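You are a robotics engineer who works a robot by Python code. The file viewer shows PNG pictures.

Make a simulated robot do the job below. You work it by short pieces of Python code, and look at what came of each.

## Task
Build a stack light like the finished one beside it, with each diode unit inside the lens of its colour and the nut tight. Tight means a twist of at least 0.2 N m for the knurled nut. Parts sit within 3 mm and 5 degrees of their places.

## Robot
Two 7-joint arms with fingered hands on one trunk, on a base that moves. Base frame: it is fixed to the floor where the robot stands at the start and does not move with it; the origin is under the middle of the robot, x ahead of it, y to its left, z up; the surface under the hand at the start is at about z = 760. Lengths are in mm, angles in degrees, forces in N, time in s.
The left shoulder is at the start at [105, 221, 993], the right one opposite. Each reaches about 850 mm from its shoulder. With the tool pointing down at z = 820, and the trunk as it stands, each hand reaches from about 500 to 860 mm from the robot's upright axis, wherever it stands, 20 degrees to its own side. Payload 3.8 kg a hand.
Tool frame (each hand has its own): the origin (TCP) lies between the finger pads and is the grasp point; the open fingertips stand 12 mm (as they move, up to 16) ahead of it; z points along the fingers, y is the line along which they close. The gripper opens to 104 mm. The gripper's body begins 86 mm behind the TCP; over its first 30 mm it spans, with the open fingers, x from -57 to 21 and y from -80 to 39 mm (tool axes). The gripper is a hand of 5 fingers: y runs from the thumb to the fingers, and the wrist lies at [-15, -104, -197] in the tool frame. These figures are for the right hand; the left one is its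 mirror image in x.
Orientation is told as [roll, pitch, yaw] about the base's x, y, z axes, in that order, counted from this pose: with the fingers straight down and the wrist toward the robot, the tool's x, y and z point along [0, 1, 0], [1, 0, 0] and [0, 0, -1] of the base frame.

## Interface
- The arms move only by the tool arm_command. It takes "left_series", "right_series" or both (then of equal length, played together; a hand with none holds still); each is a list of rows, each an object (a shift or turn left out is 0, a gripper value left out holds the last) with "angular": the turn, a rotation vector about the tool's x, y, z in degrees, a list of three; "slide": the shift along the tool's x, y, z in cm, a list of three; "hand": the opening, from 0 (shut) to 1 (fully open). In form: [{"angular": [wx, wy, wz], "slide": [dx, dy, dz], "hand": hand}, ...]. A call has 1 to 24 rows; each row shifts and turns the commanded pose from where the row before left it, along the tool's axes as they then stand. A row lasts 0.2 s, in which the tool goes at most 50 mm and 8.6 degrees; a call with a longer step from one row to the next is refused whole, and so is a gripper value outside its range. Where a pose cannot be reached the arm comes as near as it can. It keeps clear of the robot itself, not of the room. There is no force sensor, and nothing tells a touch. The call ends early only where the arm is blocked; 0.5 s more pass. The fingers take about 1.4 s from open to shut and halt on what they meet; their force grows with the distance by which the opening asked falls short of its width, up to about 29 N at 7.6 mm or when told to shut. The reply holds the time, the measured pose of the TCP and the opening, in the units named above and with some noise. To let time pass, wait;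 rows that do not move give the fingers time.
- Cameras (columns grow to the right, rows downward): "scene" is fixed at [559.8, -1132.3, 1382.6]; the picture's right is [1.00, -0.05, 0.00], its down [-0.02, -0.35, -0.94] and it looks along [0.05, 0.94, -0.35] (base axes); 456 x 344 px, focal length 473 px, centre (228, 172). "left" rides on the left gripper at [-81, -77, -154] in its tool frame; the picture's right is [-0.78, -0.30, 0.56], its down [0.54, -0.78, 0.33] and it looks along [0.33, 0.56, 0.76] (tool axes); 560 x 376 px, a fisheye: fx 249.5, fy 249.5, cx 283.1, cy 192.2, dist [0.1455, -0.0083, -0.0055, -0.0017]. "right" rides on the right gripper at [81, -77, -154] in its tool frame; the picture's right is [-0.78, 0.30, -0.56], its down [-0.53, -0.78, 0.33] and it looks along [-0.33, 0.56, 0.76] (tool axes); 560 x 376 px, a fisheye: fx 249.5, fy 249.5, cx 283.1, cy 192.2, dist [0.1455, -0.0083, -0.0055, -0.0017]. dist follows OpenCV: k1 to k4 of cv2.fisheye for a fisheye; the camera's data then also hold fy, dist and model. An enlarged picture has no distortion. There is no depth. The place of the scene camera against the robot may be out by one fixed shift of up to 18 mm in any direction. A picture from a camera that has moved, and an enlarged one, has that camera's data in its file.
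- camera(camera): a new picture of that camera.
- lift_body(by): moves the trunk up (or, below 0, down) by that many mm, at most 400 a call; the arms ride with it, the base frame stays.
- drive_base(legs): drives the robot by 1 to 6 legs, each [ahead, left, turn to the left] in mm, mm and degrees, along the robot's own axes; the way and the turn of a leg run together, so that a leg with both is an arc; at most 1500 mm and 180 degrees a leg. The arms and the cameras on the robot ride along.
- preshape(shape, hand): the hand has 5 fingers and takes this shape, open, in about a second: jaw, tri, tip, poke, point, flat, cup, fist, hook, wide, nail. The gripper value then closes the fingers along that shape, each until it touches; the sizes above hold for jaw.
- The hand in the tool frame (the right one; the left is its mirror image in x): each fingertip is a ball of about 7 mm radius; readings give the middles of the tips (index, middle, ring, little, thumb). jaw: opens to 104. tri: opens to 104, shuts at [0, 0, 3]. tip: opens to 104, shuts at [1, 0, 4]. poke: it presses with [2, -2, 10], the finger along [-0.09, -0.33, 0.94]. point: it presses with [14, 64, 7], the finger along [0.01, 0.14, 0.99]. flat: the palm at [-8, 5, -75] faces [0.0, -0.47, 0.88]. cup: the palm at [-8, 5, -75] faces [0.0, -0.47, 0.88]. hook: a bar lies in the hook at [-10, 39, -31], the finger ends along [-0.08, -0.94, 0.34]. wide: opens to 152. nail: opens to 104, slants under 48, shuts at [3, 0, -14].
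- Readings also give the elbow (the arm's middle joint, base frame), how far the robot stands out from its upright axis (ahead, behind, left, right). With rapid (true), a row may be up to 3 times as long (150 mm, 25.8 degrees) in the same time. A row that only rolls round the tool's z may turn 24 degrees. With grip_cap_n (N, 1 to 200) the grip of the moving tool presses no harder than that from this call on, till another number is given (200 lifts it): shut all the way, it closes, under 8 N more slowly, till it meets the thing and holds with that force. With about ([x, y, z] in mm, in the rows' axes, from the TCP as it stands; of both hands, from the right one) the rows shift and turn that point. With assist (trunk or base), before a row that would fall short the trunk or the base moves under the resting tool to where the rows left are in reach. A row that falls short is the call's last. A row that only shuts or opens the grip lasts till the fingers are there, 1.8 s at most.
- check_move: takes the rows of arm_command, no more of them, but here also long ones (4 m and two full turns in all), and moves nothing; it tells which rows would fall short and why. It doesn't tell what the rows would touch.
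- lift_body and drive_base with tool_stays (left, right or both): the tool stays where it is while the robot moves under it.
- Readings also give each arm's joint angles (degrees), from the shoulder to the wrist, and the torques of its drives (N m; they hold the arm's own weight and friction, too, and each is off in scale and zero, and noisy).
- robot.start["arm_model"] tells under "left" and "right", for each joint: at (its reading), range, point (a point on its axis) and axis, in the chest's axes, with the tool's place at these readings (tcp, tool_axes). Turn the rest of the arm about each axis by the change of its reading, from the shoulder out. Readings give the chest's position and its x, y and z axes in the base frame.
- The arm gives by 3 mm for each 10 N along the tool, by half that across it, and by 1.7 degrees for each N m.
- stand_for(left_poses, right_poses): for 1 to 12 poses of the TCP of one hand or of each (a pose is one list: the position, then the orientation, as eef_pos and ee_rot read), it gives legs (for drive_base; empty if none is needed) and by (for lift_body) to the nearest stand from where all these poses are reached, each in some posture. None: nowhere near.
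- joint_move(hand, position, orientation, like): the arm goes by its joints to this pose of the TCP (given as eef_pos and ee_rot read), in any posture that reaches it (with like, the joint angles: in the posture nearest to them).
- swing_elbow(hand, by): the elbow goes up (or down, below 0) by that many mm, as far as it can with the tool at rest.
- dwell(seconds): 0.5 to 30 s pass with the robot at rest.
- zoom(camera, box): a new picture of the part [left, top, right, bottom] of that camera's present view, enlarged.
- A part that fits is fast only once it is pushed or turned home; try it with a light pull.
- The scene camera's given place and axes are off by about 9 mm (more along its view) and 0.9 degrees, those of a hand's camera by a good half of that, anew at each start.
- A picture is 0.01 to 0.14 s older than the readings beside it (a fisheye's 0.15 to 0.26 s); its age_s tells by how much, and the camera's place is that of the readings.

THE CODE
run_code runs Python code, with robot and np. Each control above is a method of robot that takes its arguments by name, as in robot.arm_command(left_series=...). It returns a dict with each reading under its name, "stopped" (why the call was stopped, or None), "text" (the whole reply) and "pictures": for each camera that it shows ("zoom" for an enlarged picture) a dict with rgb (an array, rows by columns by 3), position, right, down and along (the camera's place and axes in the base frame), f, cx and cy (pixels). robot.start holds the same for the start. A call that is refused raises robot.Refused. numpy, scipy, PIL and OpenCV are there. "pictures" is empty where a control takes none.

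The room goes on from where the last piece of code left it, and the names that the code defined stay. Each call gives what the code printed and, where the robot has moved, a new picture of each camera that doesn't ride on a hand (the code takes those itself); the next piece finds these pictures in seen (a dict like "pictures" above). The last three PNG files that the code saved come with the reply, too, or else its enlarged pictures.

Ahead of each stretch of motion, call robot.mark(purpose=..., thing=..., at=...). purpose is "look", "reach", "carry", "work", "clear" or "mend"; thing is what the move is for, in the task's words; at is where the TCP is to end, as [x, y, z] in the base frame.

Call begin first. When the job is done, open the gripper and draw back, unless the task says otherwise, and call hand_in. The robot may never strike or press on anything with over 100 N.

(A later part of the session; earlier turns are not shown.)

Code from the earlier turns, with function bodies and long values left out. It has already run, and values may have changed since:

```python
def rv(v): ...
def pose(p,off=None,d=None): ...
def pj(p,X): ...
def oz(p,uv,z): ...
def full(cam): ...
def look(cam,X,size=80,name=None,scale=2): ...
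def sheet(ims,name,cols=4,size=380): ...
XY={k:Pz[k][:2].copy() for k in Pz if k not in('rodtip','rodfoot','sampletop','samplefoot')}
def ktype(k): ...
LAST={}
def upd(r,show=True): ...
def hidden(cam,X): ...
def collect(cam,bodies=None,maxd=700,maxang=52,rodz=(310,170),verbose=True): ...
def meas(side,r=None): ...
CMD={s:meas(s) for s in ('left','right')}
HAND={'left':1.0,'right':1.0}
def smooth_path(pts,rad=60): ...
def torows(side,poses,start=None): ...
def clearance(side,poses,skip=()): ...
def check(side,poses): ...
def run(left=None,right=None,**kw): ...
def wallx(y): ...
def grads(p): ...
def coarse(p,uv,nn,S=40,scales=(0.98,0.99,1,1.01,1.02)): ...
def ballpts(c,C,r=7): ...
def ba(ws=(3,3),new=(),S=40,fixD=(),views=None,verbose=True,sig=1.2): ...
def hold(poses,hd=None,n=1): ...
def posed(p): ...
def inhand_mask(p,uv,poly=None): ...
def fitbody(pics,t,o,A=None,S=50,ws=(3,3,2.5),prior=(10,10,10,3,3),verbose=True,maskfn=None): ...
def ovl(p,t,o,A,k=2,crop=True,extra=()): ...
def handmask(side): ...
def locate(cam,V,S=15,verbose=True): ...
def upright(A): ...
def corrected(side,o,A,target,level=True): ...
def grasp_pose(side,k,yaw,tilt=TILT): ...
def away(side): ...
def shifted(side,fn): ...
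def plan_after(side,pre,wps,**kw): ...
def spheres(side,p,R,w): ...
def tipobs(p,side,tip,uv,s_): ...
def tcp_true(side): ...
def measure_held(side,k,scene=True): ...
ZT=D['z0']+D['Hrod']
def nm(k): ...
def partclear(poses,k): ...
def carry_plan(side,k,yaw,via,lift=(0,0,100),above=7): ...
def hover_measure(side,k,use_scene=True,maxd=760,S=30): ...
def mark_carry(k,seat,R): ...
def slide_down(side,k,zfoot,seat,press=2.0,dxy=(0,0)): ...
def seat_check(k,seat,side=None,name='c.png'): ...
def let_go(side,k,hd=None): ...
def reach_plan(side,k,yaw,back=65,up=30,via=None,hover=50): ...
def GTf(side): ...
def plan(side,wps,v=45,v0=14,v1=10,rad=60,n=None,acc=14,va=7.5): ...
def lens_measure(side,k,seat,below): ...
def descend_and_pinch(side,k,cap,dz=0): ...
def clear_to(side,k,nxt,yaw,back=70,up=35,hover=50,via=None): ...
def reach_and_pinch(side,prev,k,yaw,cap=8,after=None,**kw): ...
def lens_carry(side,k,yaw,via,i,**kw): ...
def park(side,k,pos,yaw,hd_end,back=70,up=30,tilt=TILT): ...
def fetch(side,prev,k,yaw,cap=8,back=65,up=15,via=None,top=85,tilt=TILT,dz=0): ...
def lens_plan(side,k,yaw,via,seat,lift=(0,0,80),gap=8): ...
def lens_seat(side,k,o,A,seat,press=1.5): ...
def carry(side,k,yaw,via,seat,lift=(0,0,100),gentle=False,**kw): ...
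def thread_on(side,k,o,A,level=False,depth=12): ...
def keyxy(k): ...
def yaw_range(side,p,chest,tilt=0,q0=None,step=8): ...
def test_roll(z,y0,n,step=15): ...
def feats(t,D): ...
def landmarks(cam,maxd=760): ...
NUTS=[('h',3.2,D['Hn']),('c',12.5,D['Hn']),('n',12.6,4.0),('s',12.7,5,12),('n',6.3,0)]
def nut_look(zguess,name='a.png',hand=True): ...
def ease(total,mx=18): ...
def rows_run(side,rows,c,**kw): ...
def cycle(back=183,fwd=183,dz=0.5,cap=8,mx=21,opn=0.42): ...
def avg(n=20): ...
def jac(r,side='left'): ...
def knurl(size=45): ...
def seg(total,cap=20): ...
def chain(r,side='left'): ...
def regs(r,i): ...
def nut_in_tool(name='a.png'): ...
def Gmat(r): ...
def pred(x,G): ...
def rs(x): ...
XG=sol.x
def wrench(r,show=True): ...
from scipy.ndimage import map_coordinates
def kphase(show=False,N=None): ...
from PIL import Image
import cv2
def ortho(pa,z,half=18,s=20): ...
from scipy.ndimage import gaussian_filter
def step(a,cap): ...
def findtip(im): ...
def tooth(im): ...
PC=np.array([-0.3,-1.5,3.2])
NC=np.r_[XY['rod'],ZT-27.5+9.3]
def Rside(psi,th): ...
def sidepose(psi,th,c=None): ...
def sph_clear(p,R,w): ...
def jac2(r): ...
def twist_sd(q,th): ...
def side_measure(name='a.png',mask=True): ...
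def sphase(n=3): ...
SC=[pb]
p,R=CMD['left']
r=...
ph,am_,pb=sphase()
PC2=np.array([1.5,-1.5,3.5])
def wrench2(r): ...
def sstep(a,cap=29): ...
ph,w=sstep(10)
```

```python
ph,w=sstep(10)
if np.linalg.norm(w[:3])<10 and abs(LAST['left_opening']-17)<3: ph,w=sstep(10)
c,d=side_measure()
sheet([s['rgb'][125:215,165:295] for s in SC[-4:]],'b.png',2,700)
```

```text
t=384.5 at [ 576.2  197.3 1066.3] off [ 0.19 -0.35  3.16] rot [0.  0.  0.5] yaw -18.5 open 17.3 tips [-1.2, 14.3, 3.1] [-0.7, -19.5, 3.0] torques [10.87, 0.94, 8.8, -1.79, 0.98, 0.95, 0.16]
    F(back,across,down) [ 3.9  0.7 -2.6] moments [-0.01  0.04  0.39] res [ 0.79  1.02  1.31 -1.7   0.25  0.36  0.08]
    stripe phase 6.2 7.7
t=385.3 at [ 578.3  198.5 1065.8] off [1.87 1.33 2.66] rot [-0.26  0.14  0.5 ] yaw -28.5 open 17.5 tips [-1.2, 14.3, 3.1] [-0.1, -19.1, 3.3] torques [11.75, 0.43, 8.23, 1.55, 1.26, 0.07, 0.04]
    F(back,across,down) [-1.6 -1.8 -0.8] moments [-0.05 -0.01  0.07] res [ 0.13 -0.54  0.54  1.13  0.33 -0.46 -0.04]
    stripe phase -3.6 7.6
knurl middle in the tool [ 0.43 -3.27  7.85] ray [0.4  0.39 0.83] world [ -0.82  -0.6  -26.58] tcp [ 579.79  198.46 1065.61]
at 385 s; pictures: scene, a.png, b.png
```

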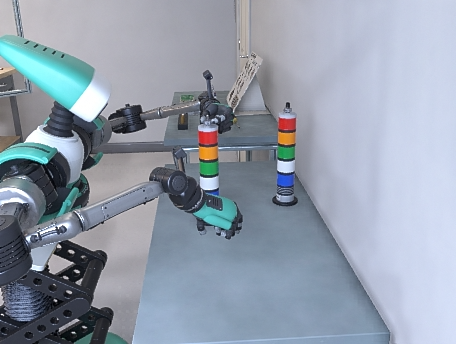

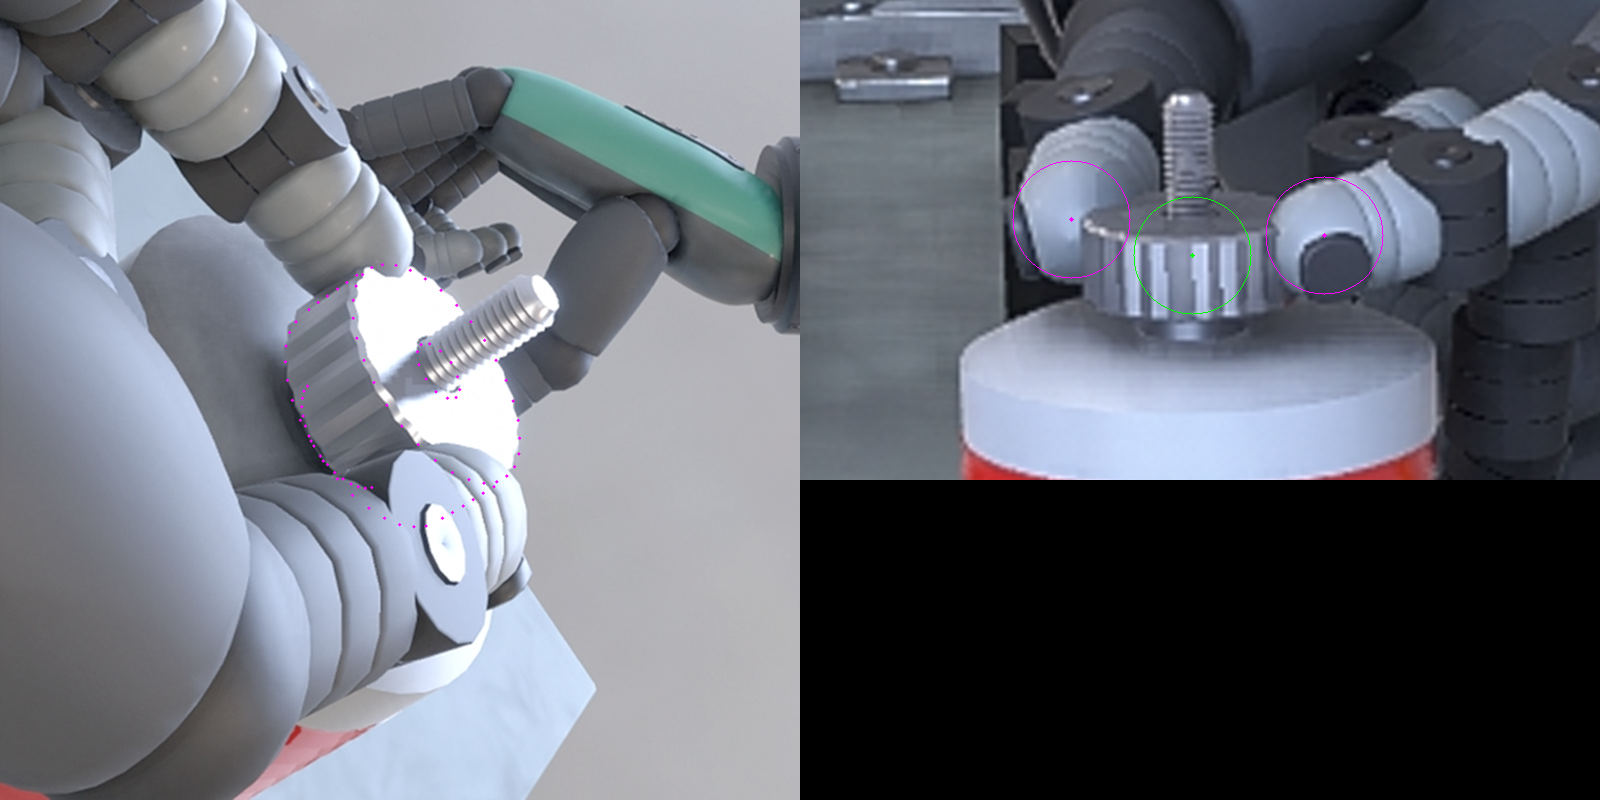

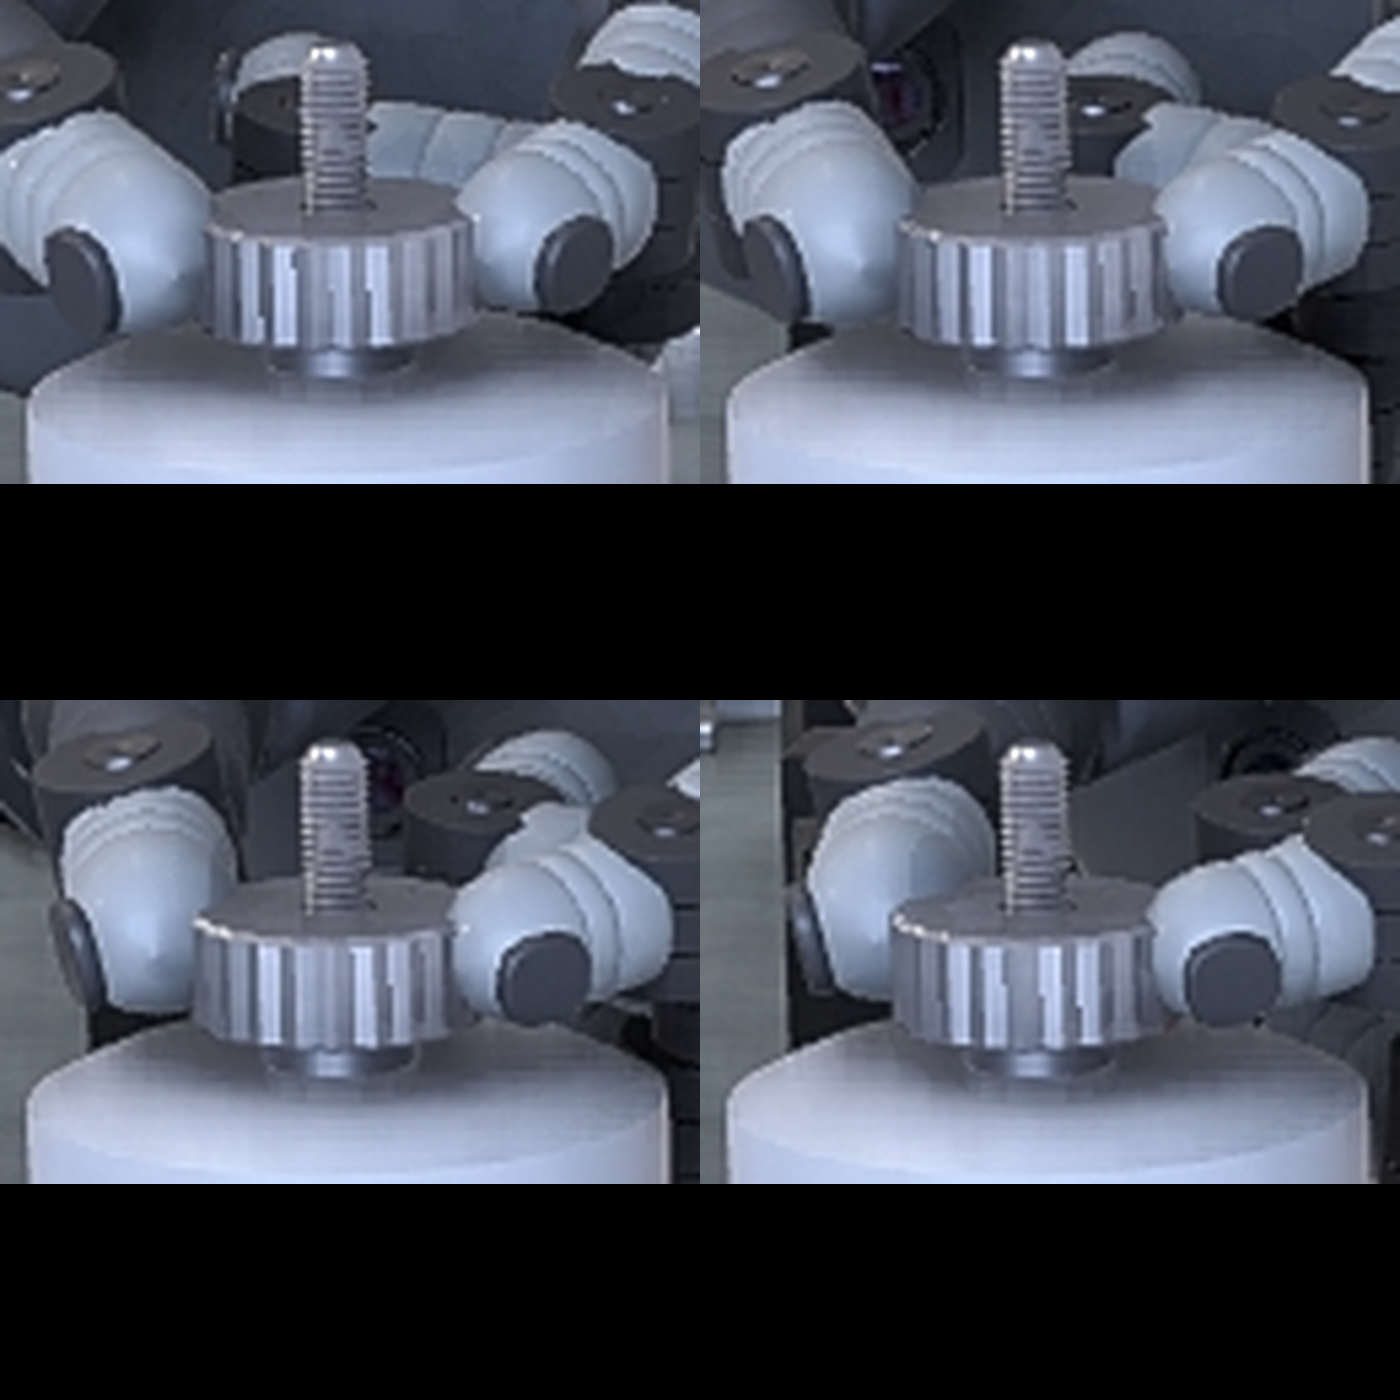

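```python
f=full('left'); uv=pj(f,np.r_[XY['rod'],ZT-17])[0]; KB=[float(uv[0]-42),float(uv[1]-32),float(uv[0]+42),float(uv[1]+32)]; KS=[knurl()]
w0=wrench2(LAST)
def push(mm):
    d=CMD['left'][1].T@(np.r_[CMD['left'][1][:2,2],0]/np.linalg.norm(CMD['left'][1][:2,2]))
    r=rows_run('left',[{'slide':(d*mm/20).tolist()}]*2,PC2,grip_cap_n=29); w=wrench2(r); KS.append(knurl()); print('    stripe',sphase()[:2]); return w
w=push(4)
if w[0]>-20: w=push(3)
sheet(KS,'b.png',3,560)
```

```text
F(back,across,down) [-1.6 -1.8 -0.8] moments [-0.05 -0.01  0.07] res [ 0.13 -0.54  0.54  1.13  0.33 -0.46 -0.04]
t=386.1 at [ 578.3  197.2 1066.4] off [3.81 3.53 3.26] rot [-0.3   0.28  0.5 ] yaw -28.5 open 17.5 tips [-1.2, 14.3, 3.1] [-0.3, -18.7, 3.3] torques [12.68, -2.13, 8.13, 3.92, 1.2, -0.05, 0.06]
    F(back,across,down) [-8.5 -0.4 -0.8] moments [-0.    0.06 -0.23] res [ 0.94 -3.43  0.46  3.41  0.28 -0.6  -0.02]
    stripe (-3.6, 7.5)
t=386.7 at [ 578.1  196.9 1066.6] off [5.06 5.85 3.46] rot [-0.48  0.38  0.5 ] yaw -28.5 open 17.4 tips [-1.2, 14.3, 3.1] [-0.3, -18.7, 3.3] torques [13.3, -3.1, 8.01, 5.65, 1.35, -0.07, 0.1]
    F(back,across,down) [-13.2  -0.5  -1.3] moments [ 0.01  0.05 -0.63] res [ 1.48 -4.72  0.38  5.05  0.44 -0.64  0.02]
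    stripe (-3.5, 7.7)
at 387 s; pictures: scene, b.png
```

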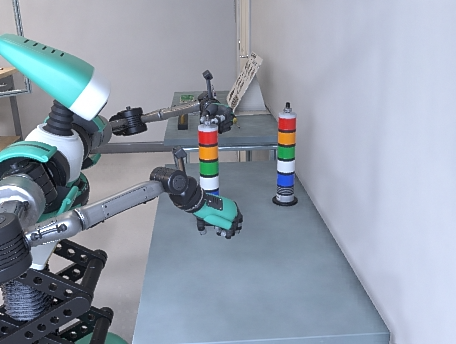

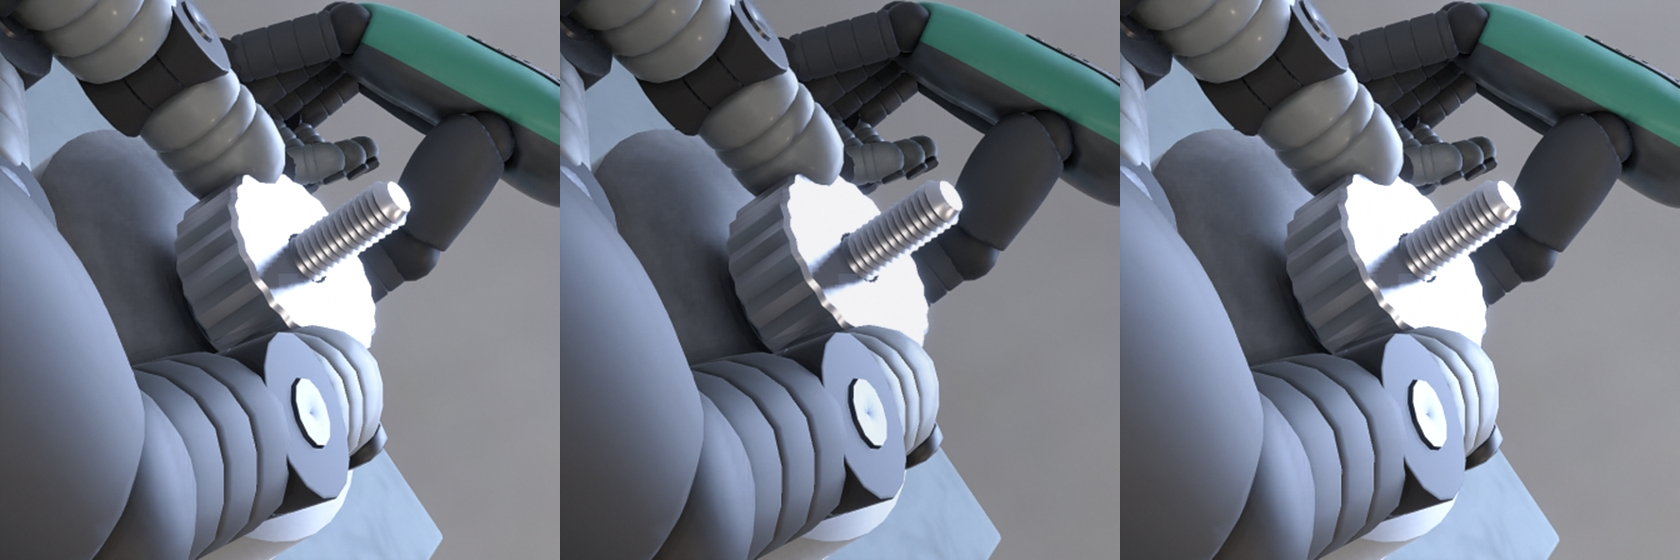

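```python
PC2=np.array([1.5,-1.5,3.5-7+4.0])     # the nut's axis in the commanded tool frame
def sstep(a,cap=29,c=None):
    p,R=CMD['left']; ax=R.T@np.array([0,0,-1.0]); n=int(np.ceil(a/5.5))
    r=rows_run('left',[{'angular':(ax*a/n).tolist()} for i in range(n)],PC2,grip_cap_n=cap); w=wrench2(r); KS.append(knurl())
    ph,am_,pb=sphase(); SC.append(pb); print('    stripe phase',ph,am_); return ph,w
p,R=CMD['left']; print('rod in the commanded frame',R.T@(np.r_[XY['rod'],p[2]]-p))
PC2=np.array([1.5,-1.5,3.5-7])
ph,w=sstep(10)
sheet(KS[-2:]+[s['rgb'][125:215,165:295] for s in SC[-2:]],'b.png',2,650)
```

```text
rod in the commanded frame [ 0.3  -0.46 -2.86]
t=387.5 at [ 578.   196.9 1065.5] off [5.63 5.71 2.36] rot [-0.24  0.19  1.2 ] yaw -37.8 open 18.3 tips [-0.5, 13.3, 3.3] [-0.5, -18.6, 2.7] torques [13.98, -2.21, 7.04, 6.94, 1.76, -0.72, 0.01]
    F(back,across,down) [-12.7  -1.5  -0.5] moments [-0.01  0.   -0.06] res [ 0.6  -4.32 -0.39  5.41  0.72 -1.3  -0.07]
    stripe phase -0.8 9.6
at 388 s; pictures: scene, b.png
```

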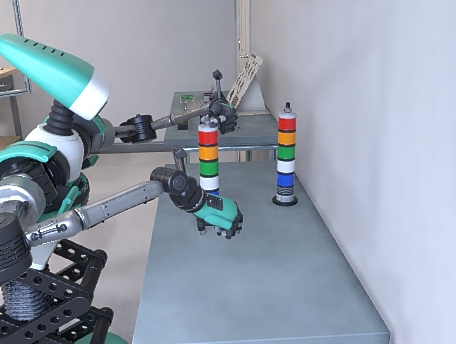

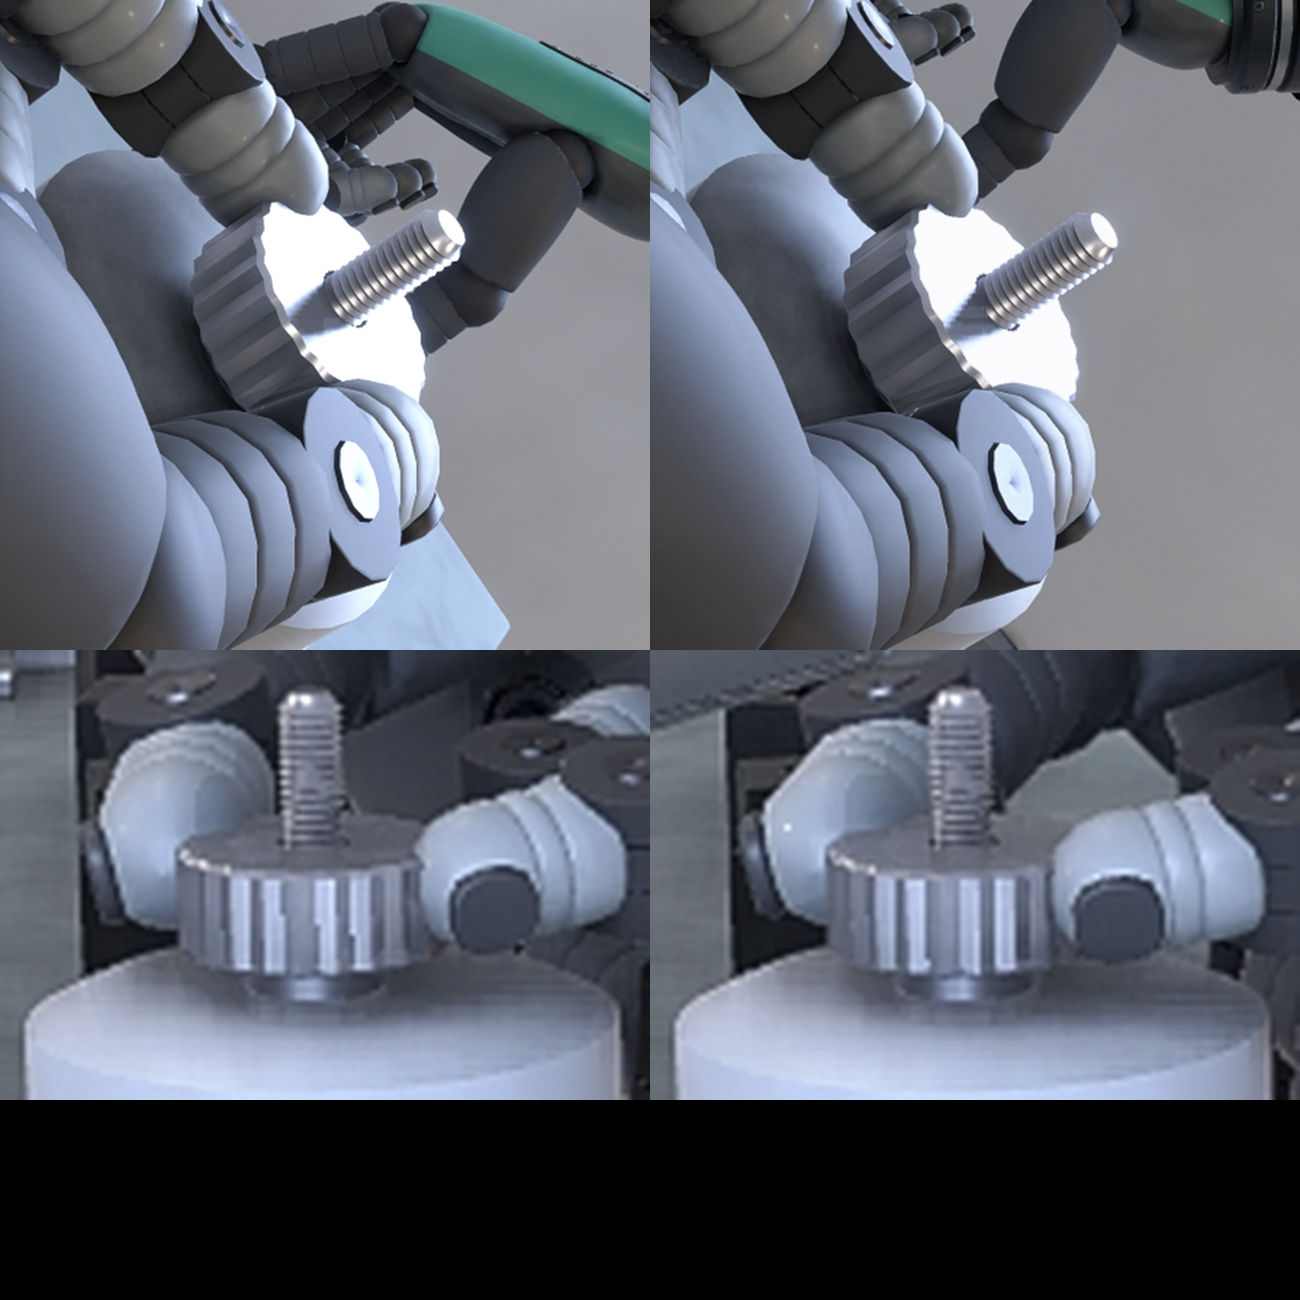

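```python
ph,w=sstep(10)
sheet(KS[-2:]+[s['rgb'][125:215,165:295] for s in SC[-2:]],'b.png',2,650)
```

```text
t=388.4 at [ 581.2  197.  1065.2] off [9.47 5.56 2.06] rot [-0.56  0.04  0.8 ] yaw -48.2 open 18.3 tips [-0.5, 13.3, 3.3] [-0.5, -18.6, 2.7] torques [15.37, -2.83, 5.26, 8.7, 1.74, -1.08, -0.06]
    F(back,across,down) [-16.4  -1.1   1.2] moments [-0.01 -0.   -0.14] res [ 0.43 -4.72 -1.65  6.23  0.59 -1.66 -0.14]
    stripe phase 1.3 10.0
at 388 s; pictures: scene, b.png
```

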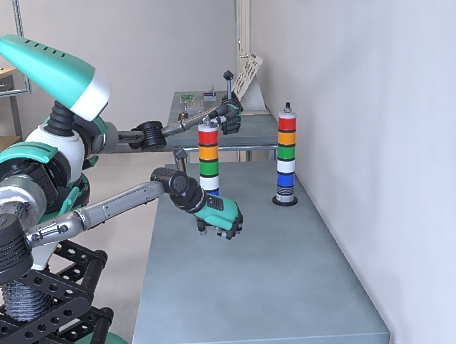

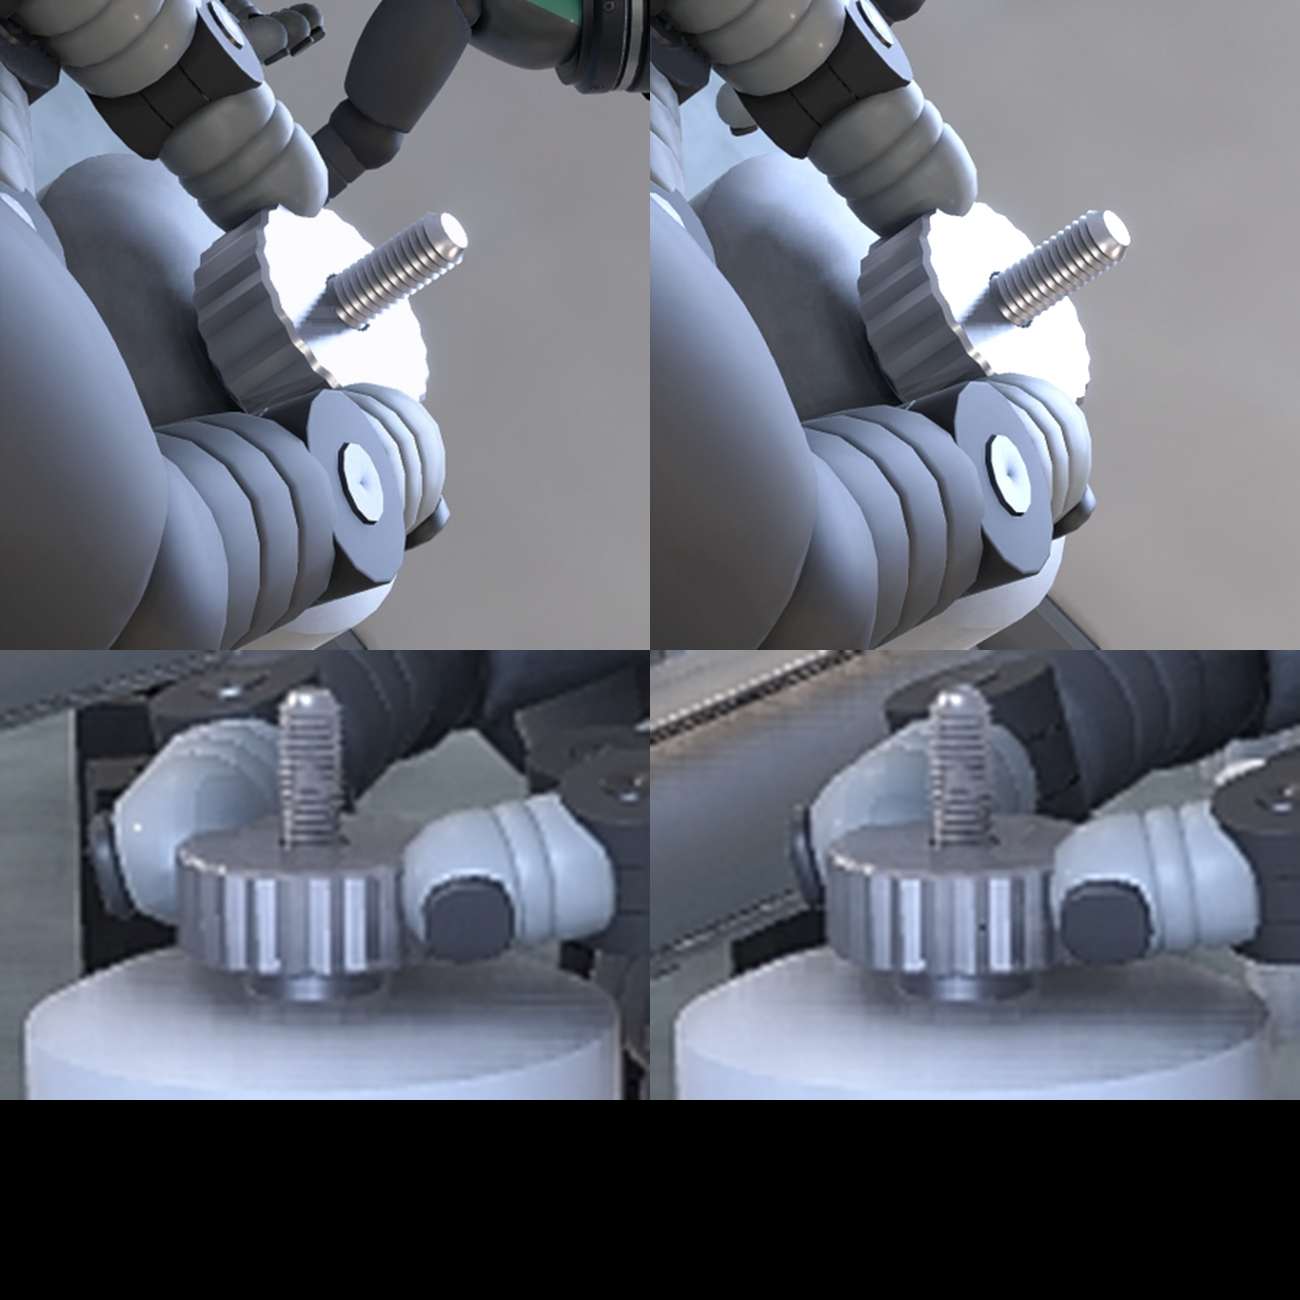

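```python
FC=w[0]; c,d=side_measure('a.png')
KS=KS[-1:]
def push(mm):
    d=CMD['left'][1].T@(np.r_[CMD['left'][1][:2,2],0]/np.linalg.norm(CMD['left'][1][:2,2])); ww=(0.25,0.45,0.3) if abs(mm)>6 else (0.5,0.5)
    r=rows_run('left',[{'slide':(d*mm/10*x).tolist()} for x in ww],PC2,grip_cap_n=29); w=wrench2(r); KS.append(knurl()); print('    stripe',sphase()[:2]); return w
w=push(-13)
if LAST['left_opening']>14 and w[0]>2: w=push(-3.5)
sheet(KS,'b.png',3,560)
```

```text
knurl middle in the tool [ 1.67 -1.06 10.8 ] ray [0.4  0.39 0.83] world [ -1.72  -2.76 -28.6 ] tcp [ 580.9   197.31 1065.1 ]
t=389.5 at [ 587.4  203.3 1065.8] off [5.86 3.33 2.66] rot [-0.35  0.09  0.5 ] yaw -48.5 open 14.6 tips [-2.2, 8.6, 2.5] [-0.5, -7.9, 0.4] torques [15.52, -1.38, 4.67, 7.46, 1.38, -0.76, -0.13]
    F(back,across,down) [-12.3  -0.8   2.2] moments [-0.05  0.02 -0.09] res [ 0.16 -3.42 -1.86  4.42  0.22 -1.37 -0.21]
    stripe (0.6, 6.1)
at 390 s; pictures: scene, a.png, b.png
```

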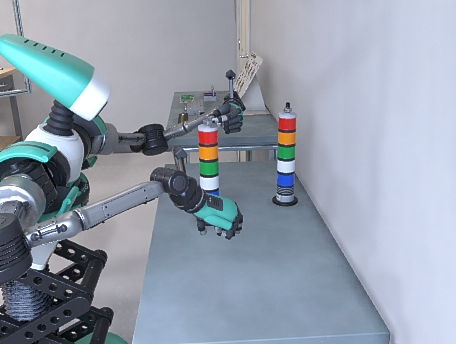

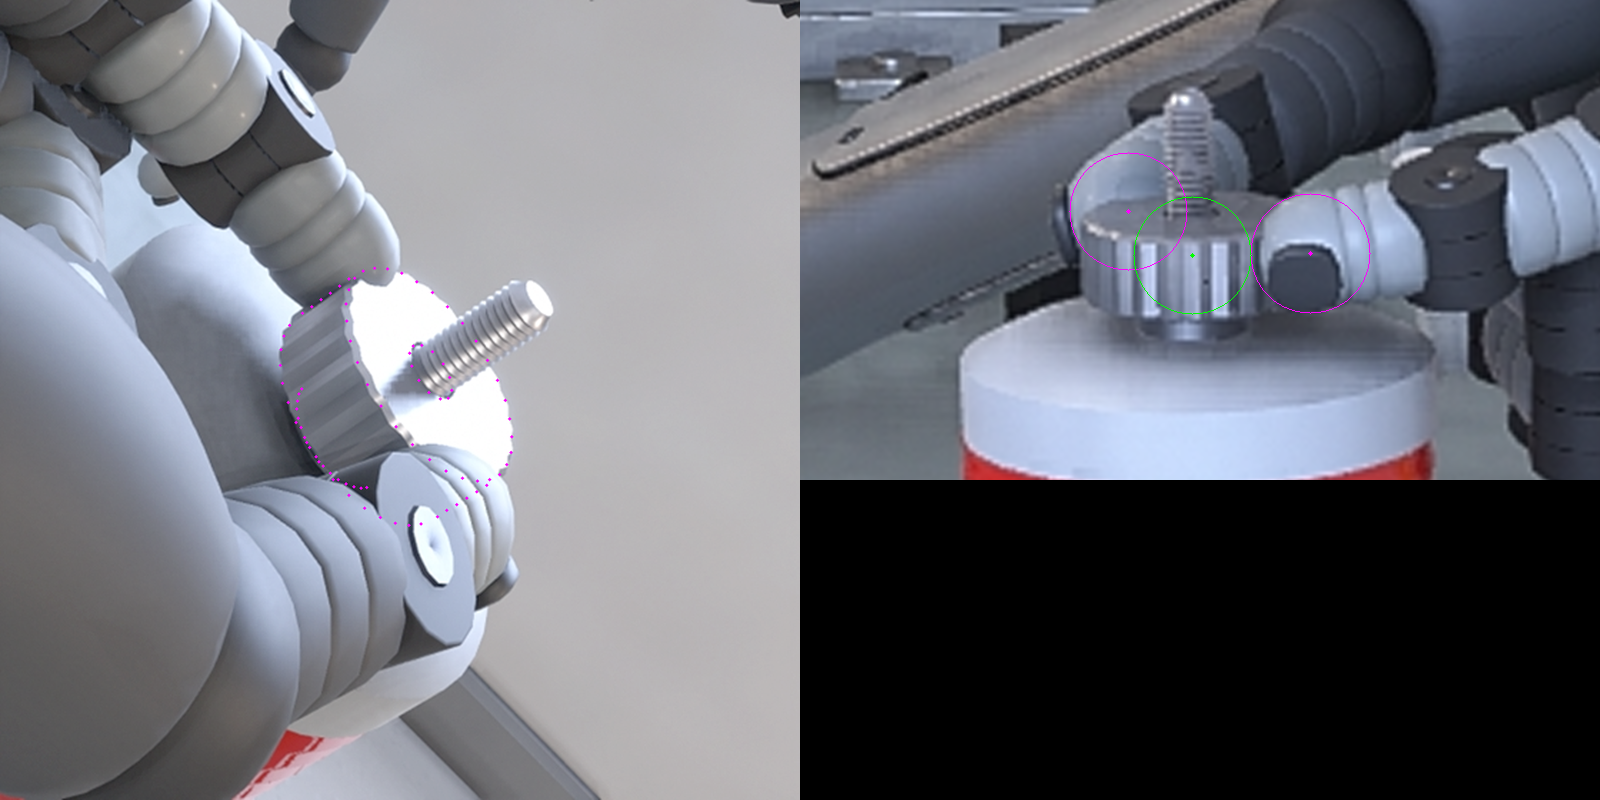

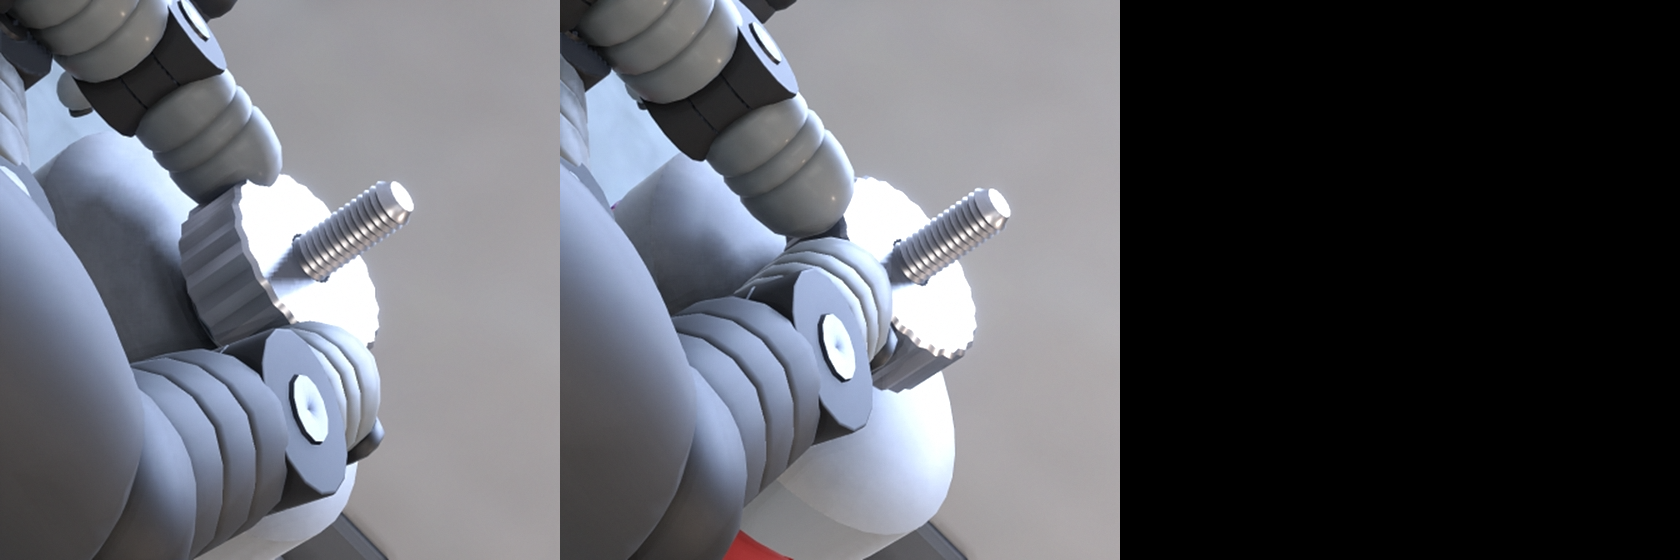

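```python
robot.mark(purpose='mend',thing='knurled nut',at=[575.0,198.3,1063.1])
r=rows_run('left',[{'hand':0.5}],PC2,grip_cap_n=29); wb=wrench2(r); print('stripe',sphase()[:2])
p,R=CMD['left']; pm,Rm=meas('left'); print('nut in the commanded frame',R.T@(NC-p),'in the measured frame',Rm.T@(NC-pm))
c,d=side_measure('a.png')
```

```text
t=390.8 at [ 582.5  199.1 1065.5] off [ 0.96 -0.87  2.36] rot [-0.29 -0.12  0.1 ] yaw -48.9 open 53.0 tips [-0.4, 33.2, 4.4] [0.2, -35.5, 3.5] torques [15.35, 2.46, 6.5, 3.04, 1.05, 0.68, 0.06]
    F(back,across,down) [-0.3 -0.7  0.4] moments [-0.02  0.01 -0.25] res [ 0.08  0.41 -0.04 -0.06 -0.11  0.04 -0.02]
stripe (0.6, 7.0)
nut in the commanded frame [-1.95 -0.27  9.57] in the measured frame [ 0.39 -1.58  9.96]
knurl middle in the tool [ 0.51 -0.86 11.64] ray [0.39 0.39 0.83] world [ -0.69  -0.96 -27.89] tcp [ 582.59  199.77 1064.8 ]
at 391 s; pictures: scene, a.png
```

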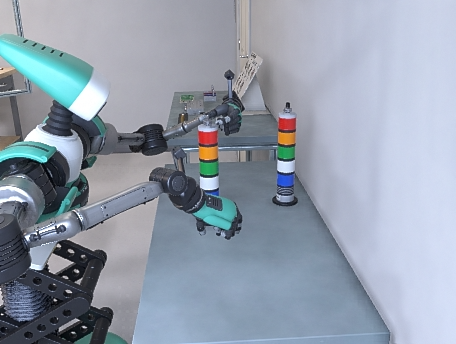

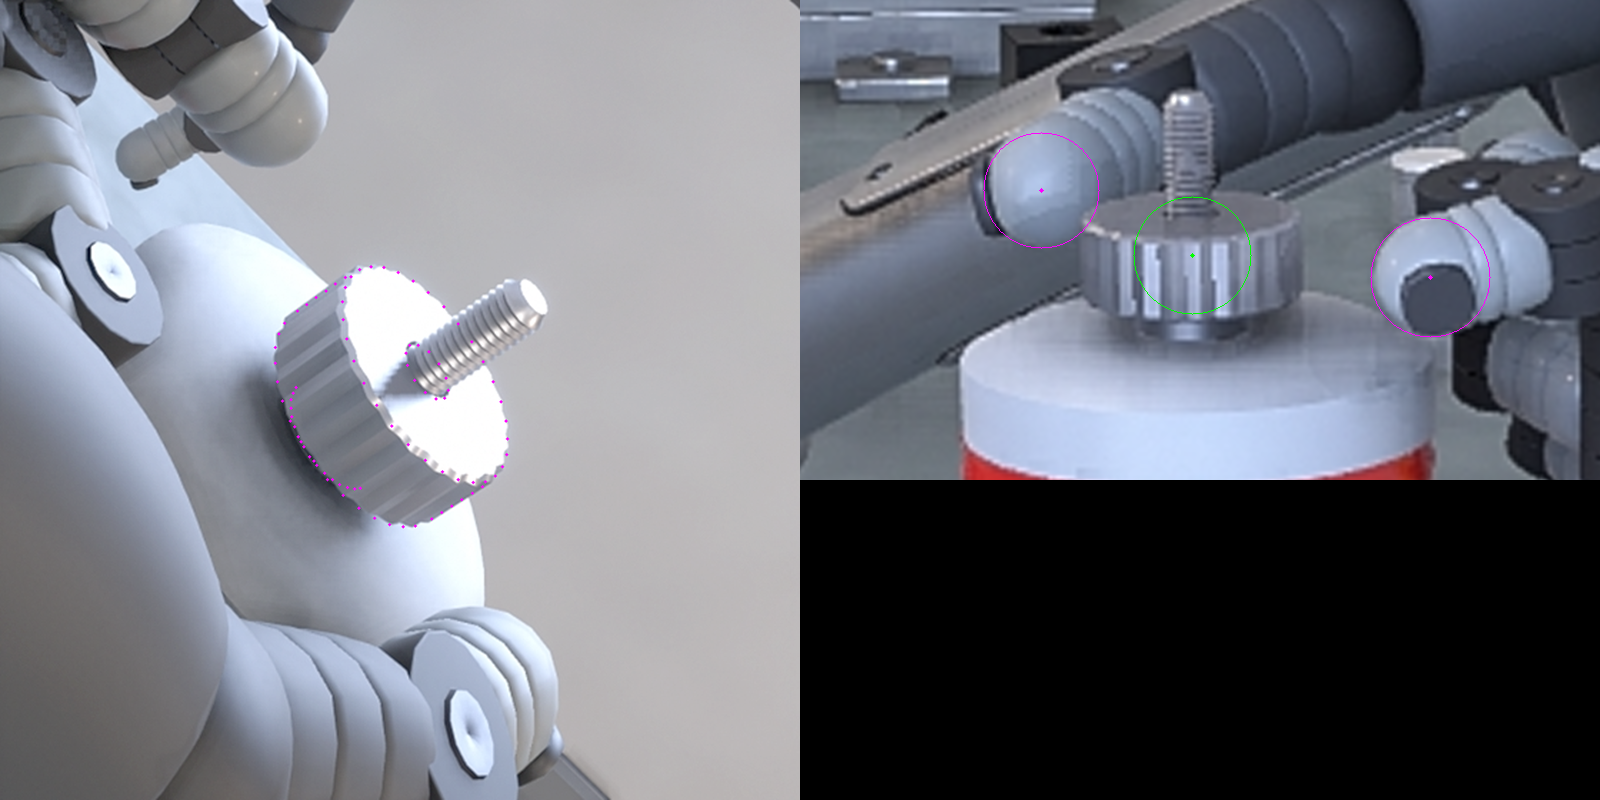

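```python
def spose(psi,zt=1.8):
    s=(1-psi)/50.; c=np.array([0.9,-1.8,zt])-(np.array([2.1,-0.5,-1.4])*(1-s)+np.array([2.35,-1.2,0.7])*s)
    R=Rside(psi,84); return NC-R@c,R
p,R=CMD['left']; psi0=np.degrees(np.arctan2(R[1,1],R[0,1])); s=np.cumsum(ease(50,8.2))/50
P=[(*spose(psi0+(0-psi0)*x,10.3+(1.8-10.3)*min(1,1.4*x)),0.5-0.08*x) for x in s]
clearance('left',P); robot.mark(purpose='mend',thing='knurled nut',at=P[-1][0].round(1).tolist())
r=run(left=hold(P)); wrench2(r); print(r['left_joint angles'])
c,d=side_measure('a.png'); print('with y from the readings',meas('left')[1].T@(NC-meas('left')[0])); print('stripe',sphase()[:2])
```

```text
left 9 rows; joint margin 14 ; near: {'rod': (15, 8), 'stack': (0, 3)} q [ 58.  79. -23. 130. 110. -24.  72.]
t=393.1 left at [ 576.   197.  1064.7] off [ 0.68 -0.06  1.49] rot [-0.   0.1  0.3] open 42.9 tips [-0.3, 29.1, 4.5] [0.3, -29.6, 3.8]
    F(back,across,down) [ 2.6 -0.1 -0.1] moments [-0.02 -0.    0.51] res [-0.8   0.26  0.35 -0.38  0.06 -0.04 -0.04]
[75.4, 82.8, -41.7, 130.2, 114.7, -19.6, 69.1]
knurl middle in the tool [ 0.28 -3.76  2.49] ray [0.41 0.4  0.82] world [ -2.59   1.65 -26.8 ] tcp [ 575.19  197.91 1064.71]
with y from the readings [ 0.29 -1.99  3.24]
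stripe (0.5, 6.0)
at 393 s; pictures: scene, a.png
```

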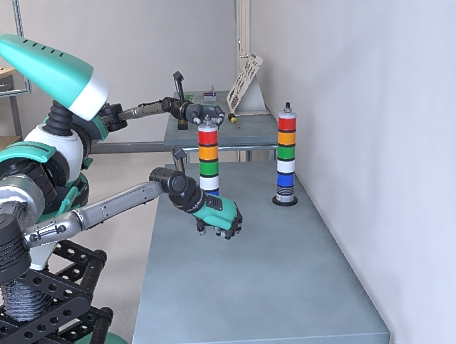

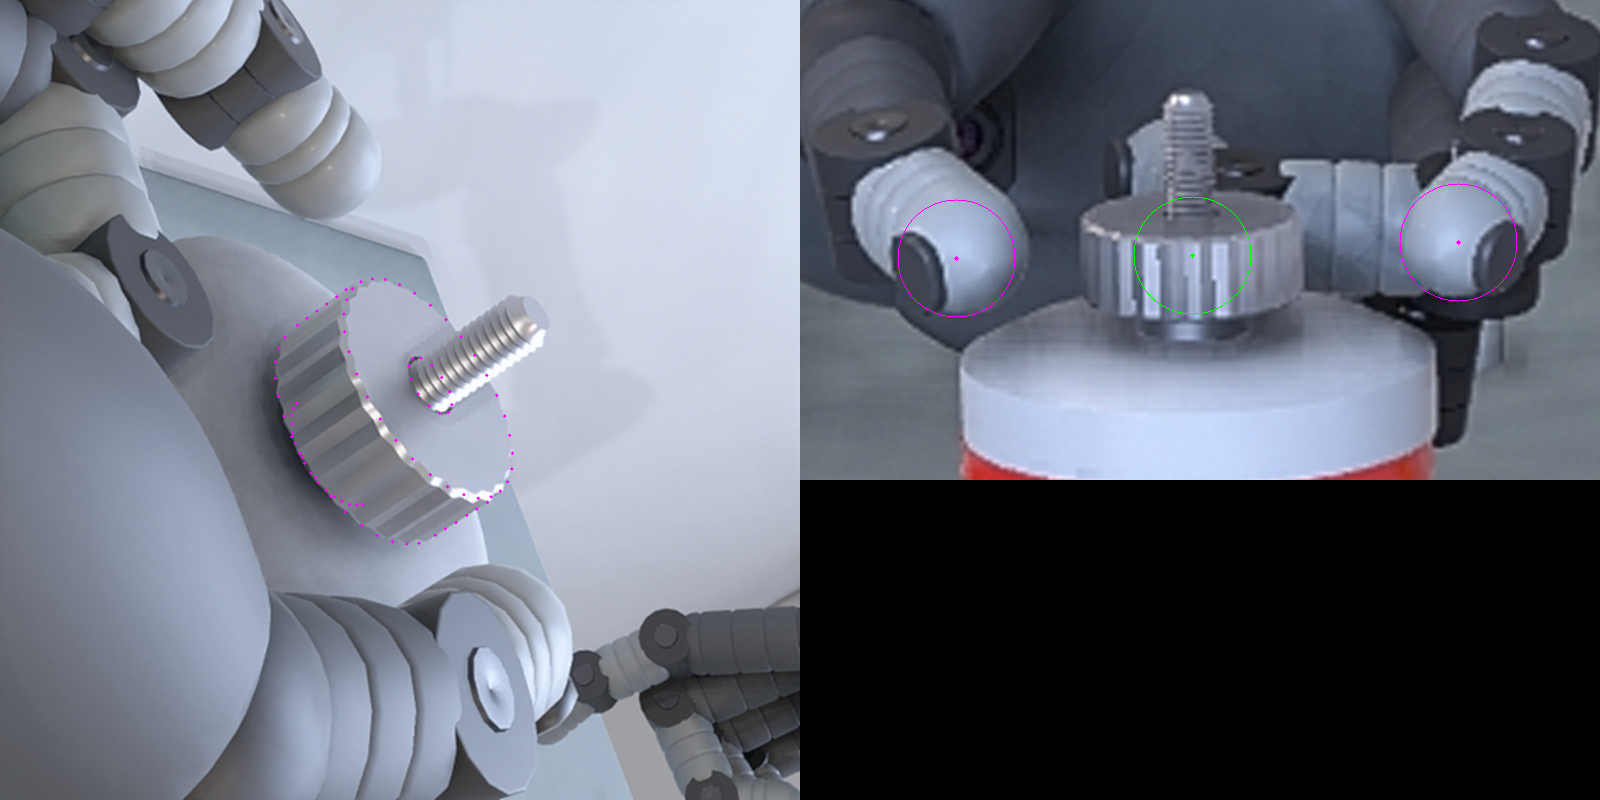

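```python
def spose2(psi,zt,dy=0,dx=0):
    p,R=spose(psi,zt); return p+R@np.array([dx,dy,0]),R
ps_=np.cumsum([4.5,8.4,8.4,8.4,8.4,8.4,5.5])
P=[(*spose2(0,0.8,-0.6,-0.3),0.34),(*spose2(0,0.8,-0.6,-0.3),0.0)]+[(*spose2(-x,0.8-0.8*x/52,-0.6*(1-x/52),-0.3),0.0) for x in ps_]
rows=torows('left',P); rows[1]={'hand':0.0}
robot.mark(purpose='work',thing='knurled nut',at=P[-1][0].round(1).tolist())
r=upd(robot.arm_command(left_series=rows,grip_cap_n=29)); CMD['left']=P[-1][:2]; HAND['left']=0.0
print(r['time_s'],r['left_eef_pos'],np.array(r['left_eef_pos'])-P[-1][0],r['left_ee_rot'],r['left_opening'],r['left_fingertips']); wrench2(r)
ph,am_,pb=sphase(); SC.append(pb); print('stripe',ph,am_)
c,d=side_measure('a.png'); print('from the readings',meas('left')[1].T@(NC-meas('left')[0]))
```

```text
396.5 [565.3, 186.0, 1076.9] [-8.52 -6.92 14.07] [-84.4, -0.4, -51.7] 4.1 [[-3.9, -3.3, -0.1], [7.6, -1.9, -58.1], [25.9, -4.3, -65.9], [37.5, -6.0, -71.0], [3.2, -5.2, 0.3]]
    F(back,across,down) [17.4 -6.5 25.3] moments [-0.31  0.12  0.45] res [-9.83  6.2  -5.93 -6.36 -5.13 -2.77 -1.38]
stripe 1.1 6.8
knurl middle in the tool [  8.09  -3.52 -11.11] ray [0.47 0.41 0.78] world [ -0.03   1.73 -21.57] tcp [ 566.86  185.46 1076.4 ]
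from the readings [ 13.9   -0.8  -10.38]
at 397 s; pictures: scene, a.png
```

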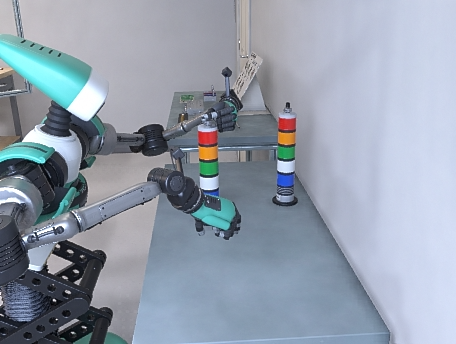

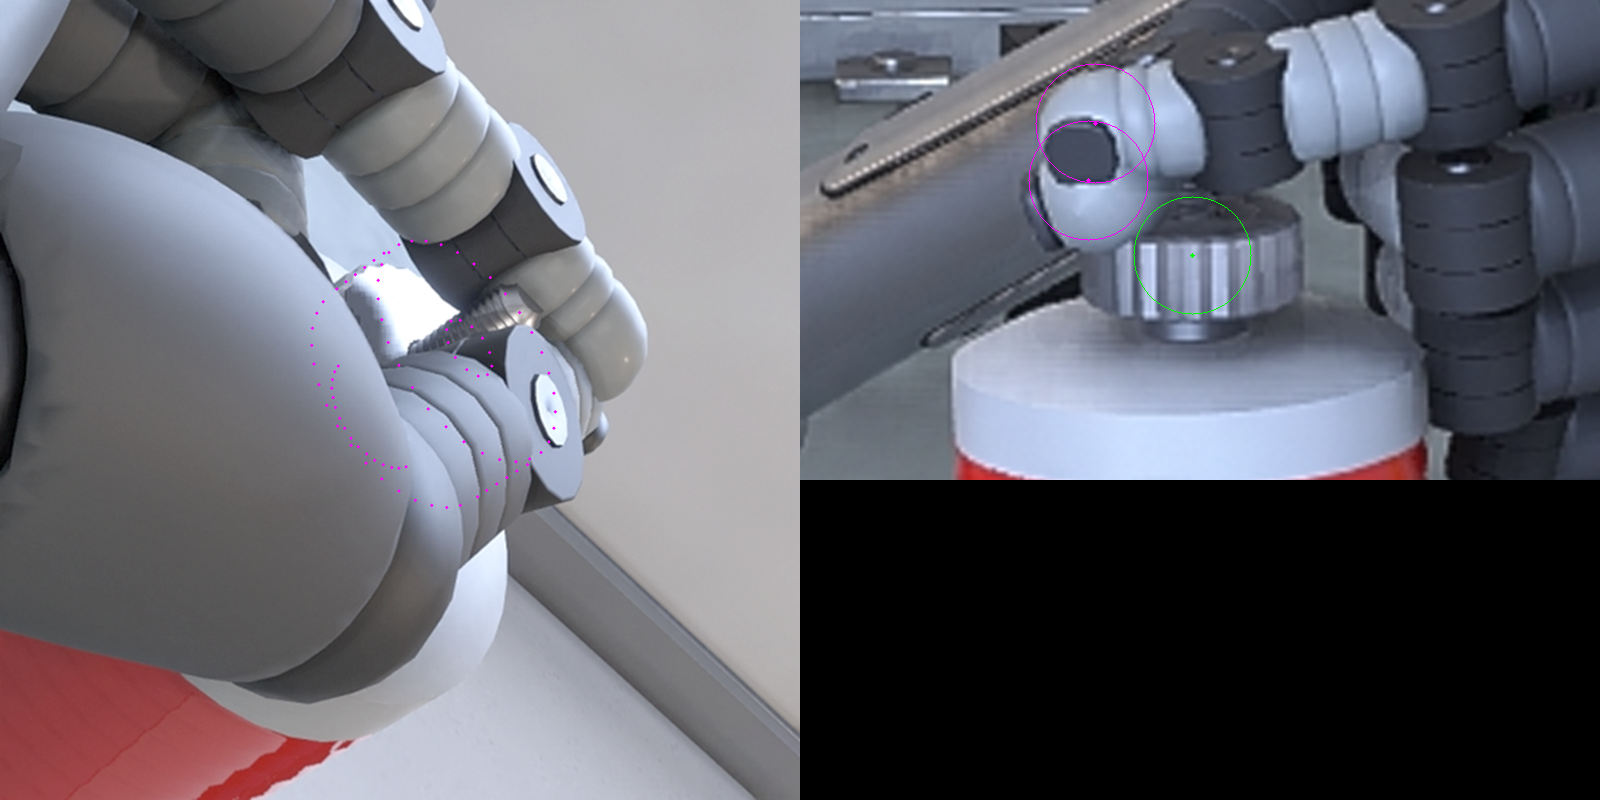

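```python
p,R=CMD['left']; back=-np.r_[R[:2,2],0]/np.linalg.norm(R[:2,2])
robot.mark(purpose='mend',thing='knurled nut',at=(p+back*3+[0,0,8]).round(1).tolist())
r=run(left=[(p+back*1.5+[0,0,5],R,0.2),(p+back*3+[0,0,8],R,0.4),(p+back*3+[0,0,8],R,0.55),(p+back*3+[0,0,8],R,0.55)],grip_cap_n=29); wrench2(r); print(r['left_fingertips'])
ph,am_,pb=sphase(); SC.append(pb); print('stripe',ph,am_)
c,d=side_measure('a.png')
ps=look('scene',np.r_[XY['rod'],ZT-90],230); Image.fromarray(cv2.resize(ps['rgb'],None,fx=2.5,fy=2.5,interpolation=cv2.INTER_CUBIC)).save('b.png')
```

```text
t=399.5 left at [ 576.5  193.5 1073.4] off [ 0.31 -1.27  2.57] rot [-0.14  0.02  0.2 ] open 57.9 tips [-0.3, 35.6, 4.6] [0.0, -35.9, 2.7]
    F(back,across,down) [-1.1 -0.6  0.5] moments [-0.01 -0.02 -0.32] res [-0.42  0.31 -0.16  0.2  -0.1   0.05 -0.  ]
[[-0.3, 35.6, 4.6], [8.3, -4.0, -46.8], [24.6, -7.2, -56.0], [36.6, -8.1, -62.5], [0.0, -35.9, 2.7]]
stripe 1.3 7.3
knurl middle in the tool [ 8.51 -2.62  2.44] ray [0.44 0.39 0.8 ] world [  0.83   1.57 -25.47] tcp [ 577.68  194.28 1074.23]
at 399 s; pictures: scene, a.png, b.png
```

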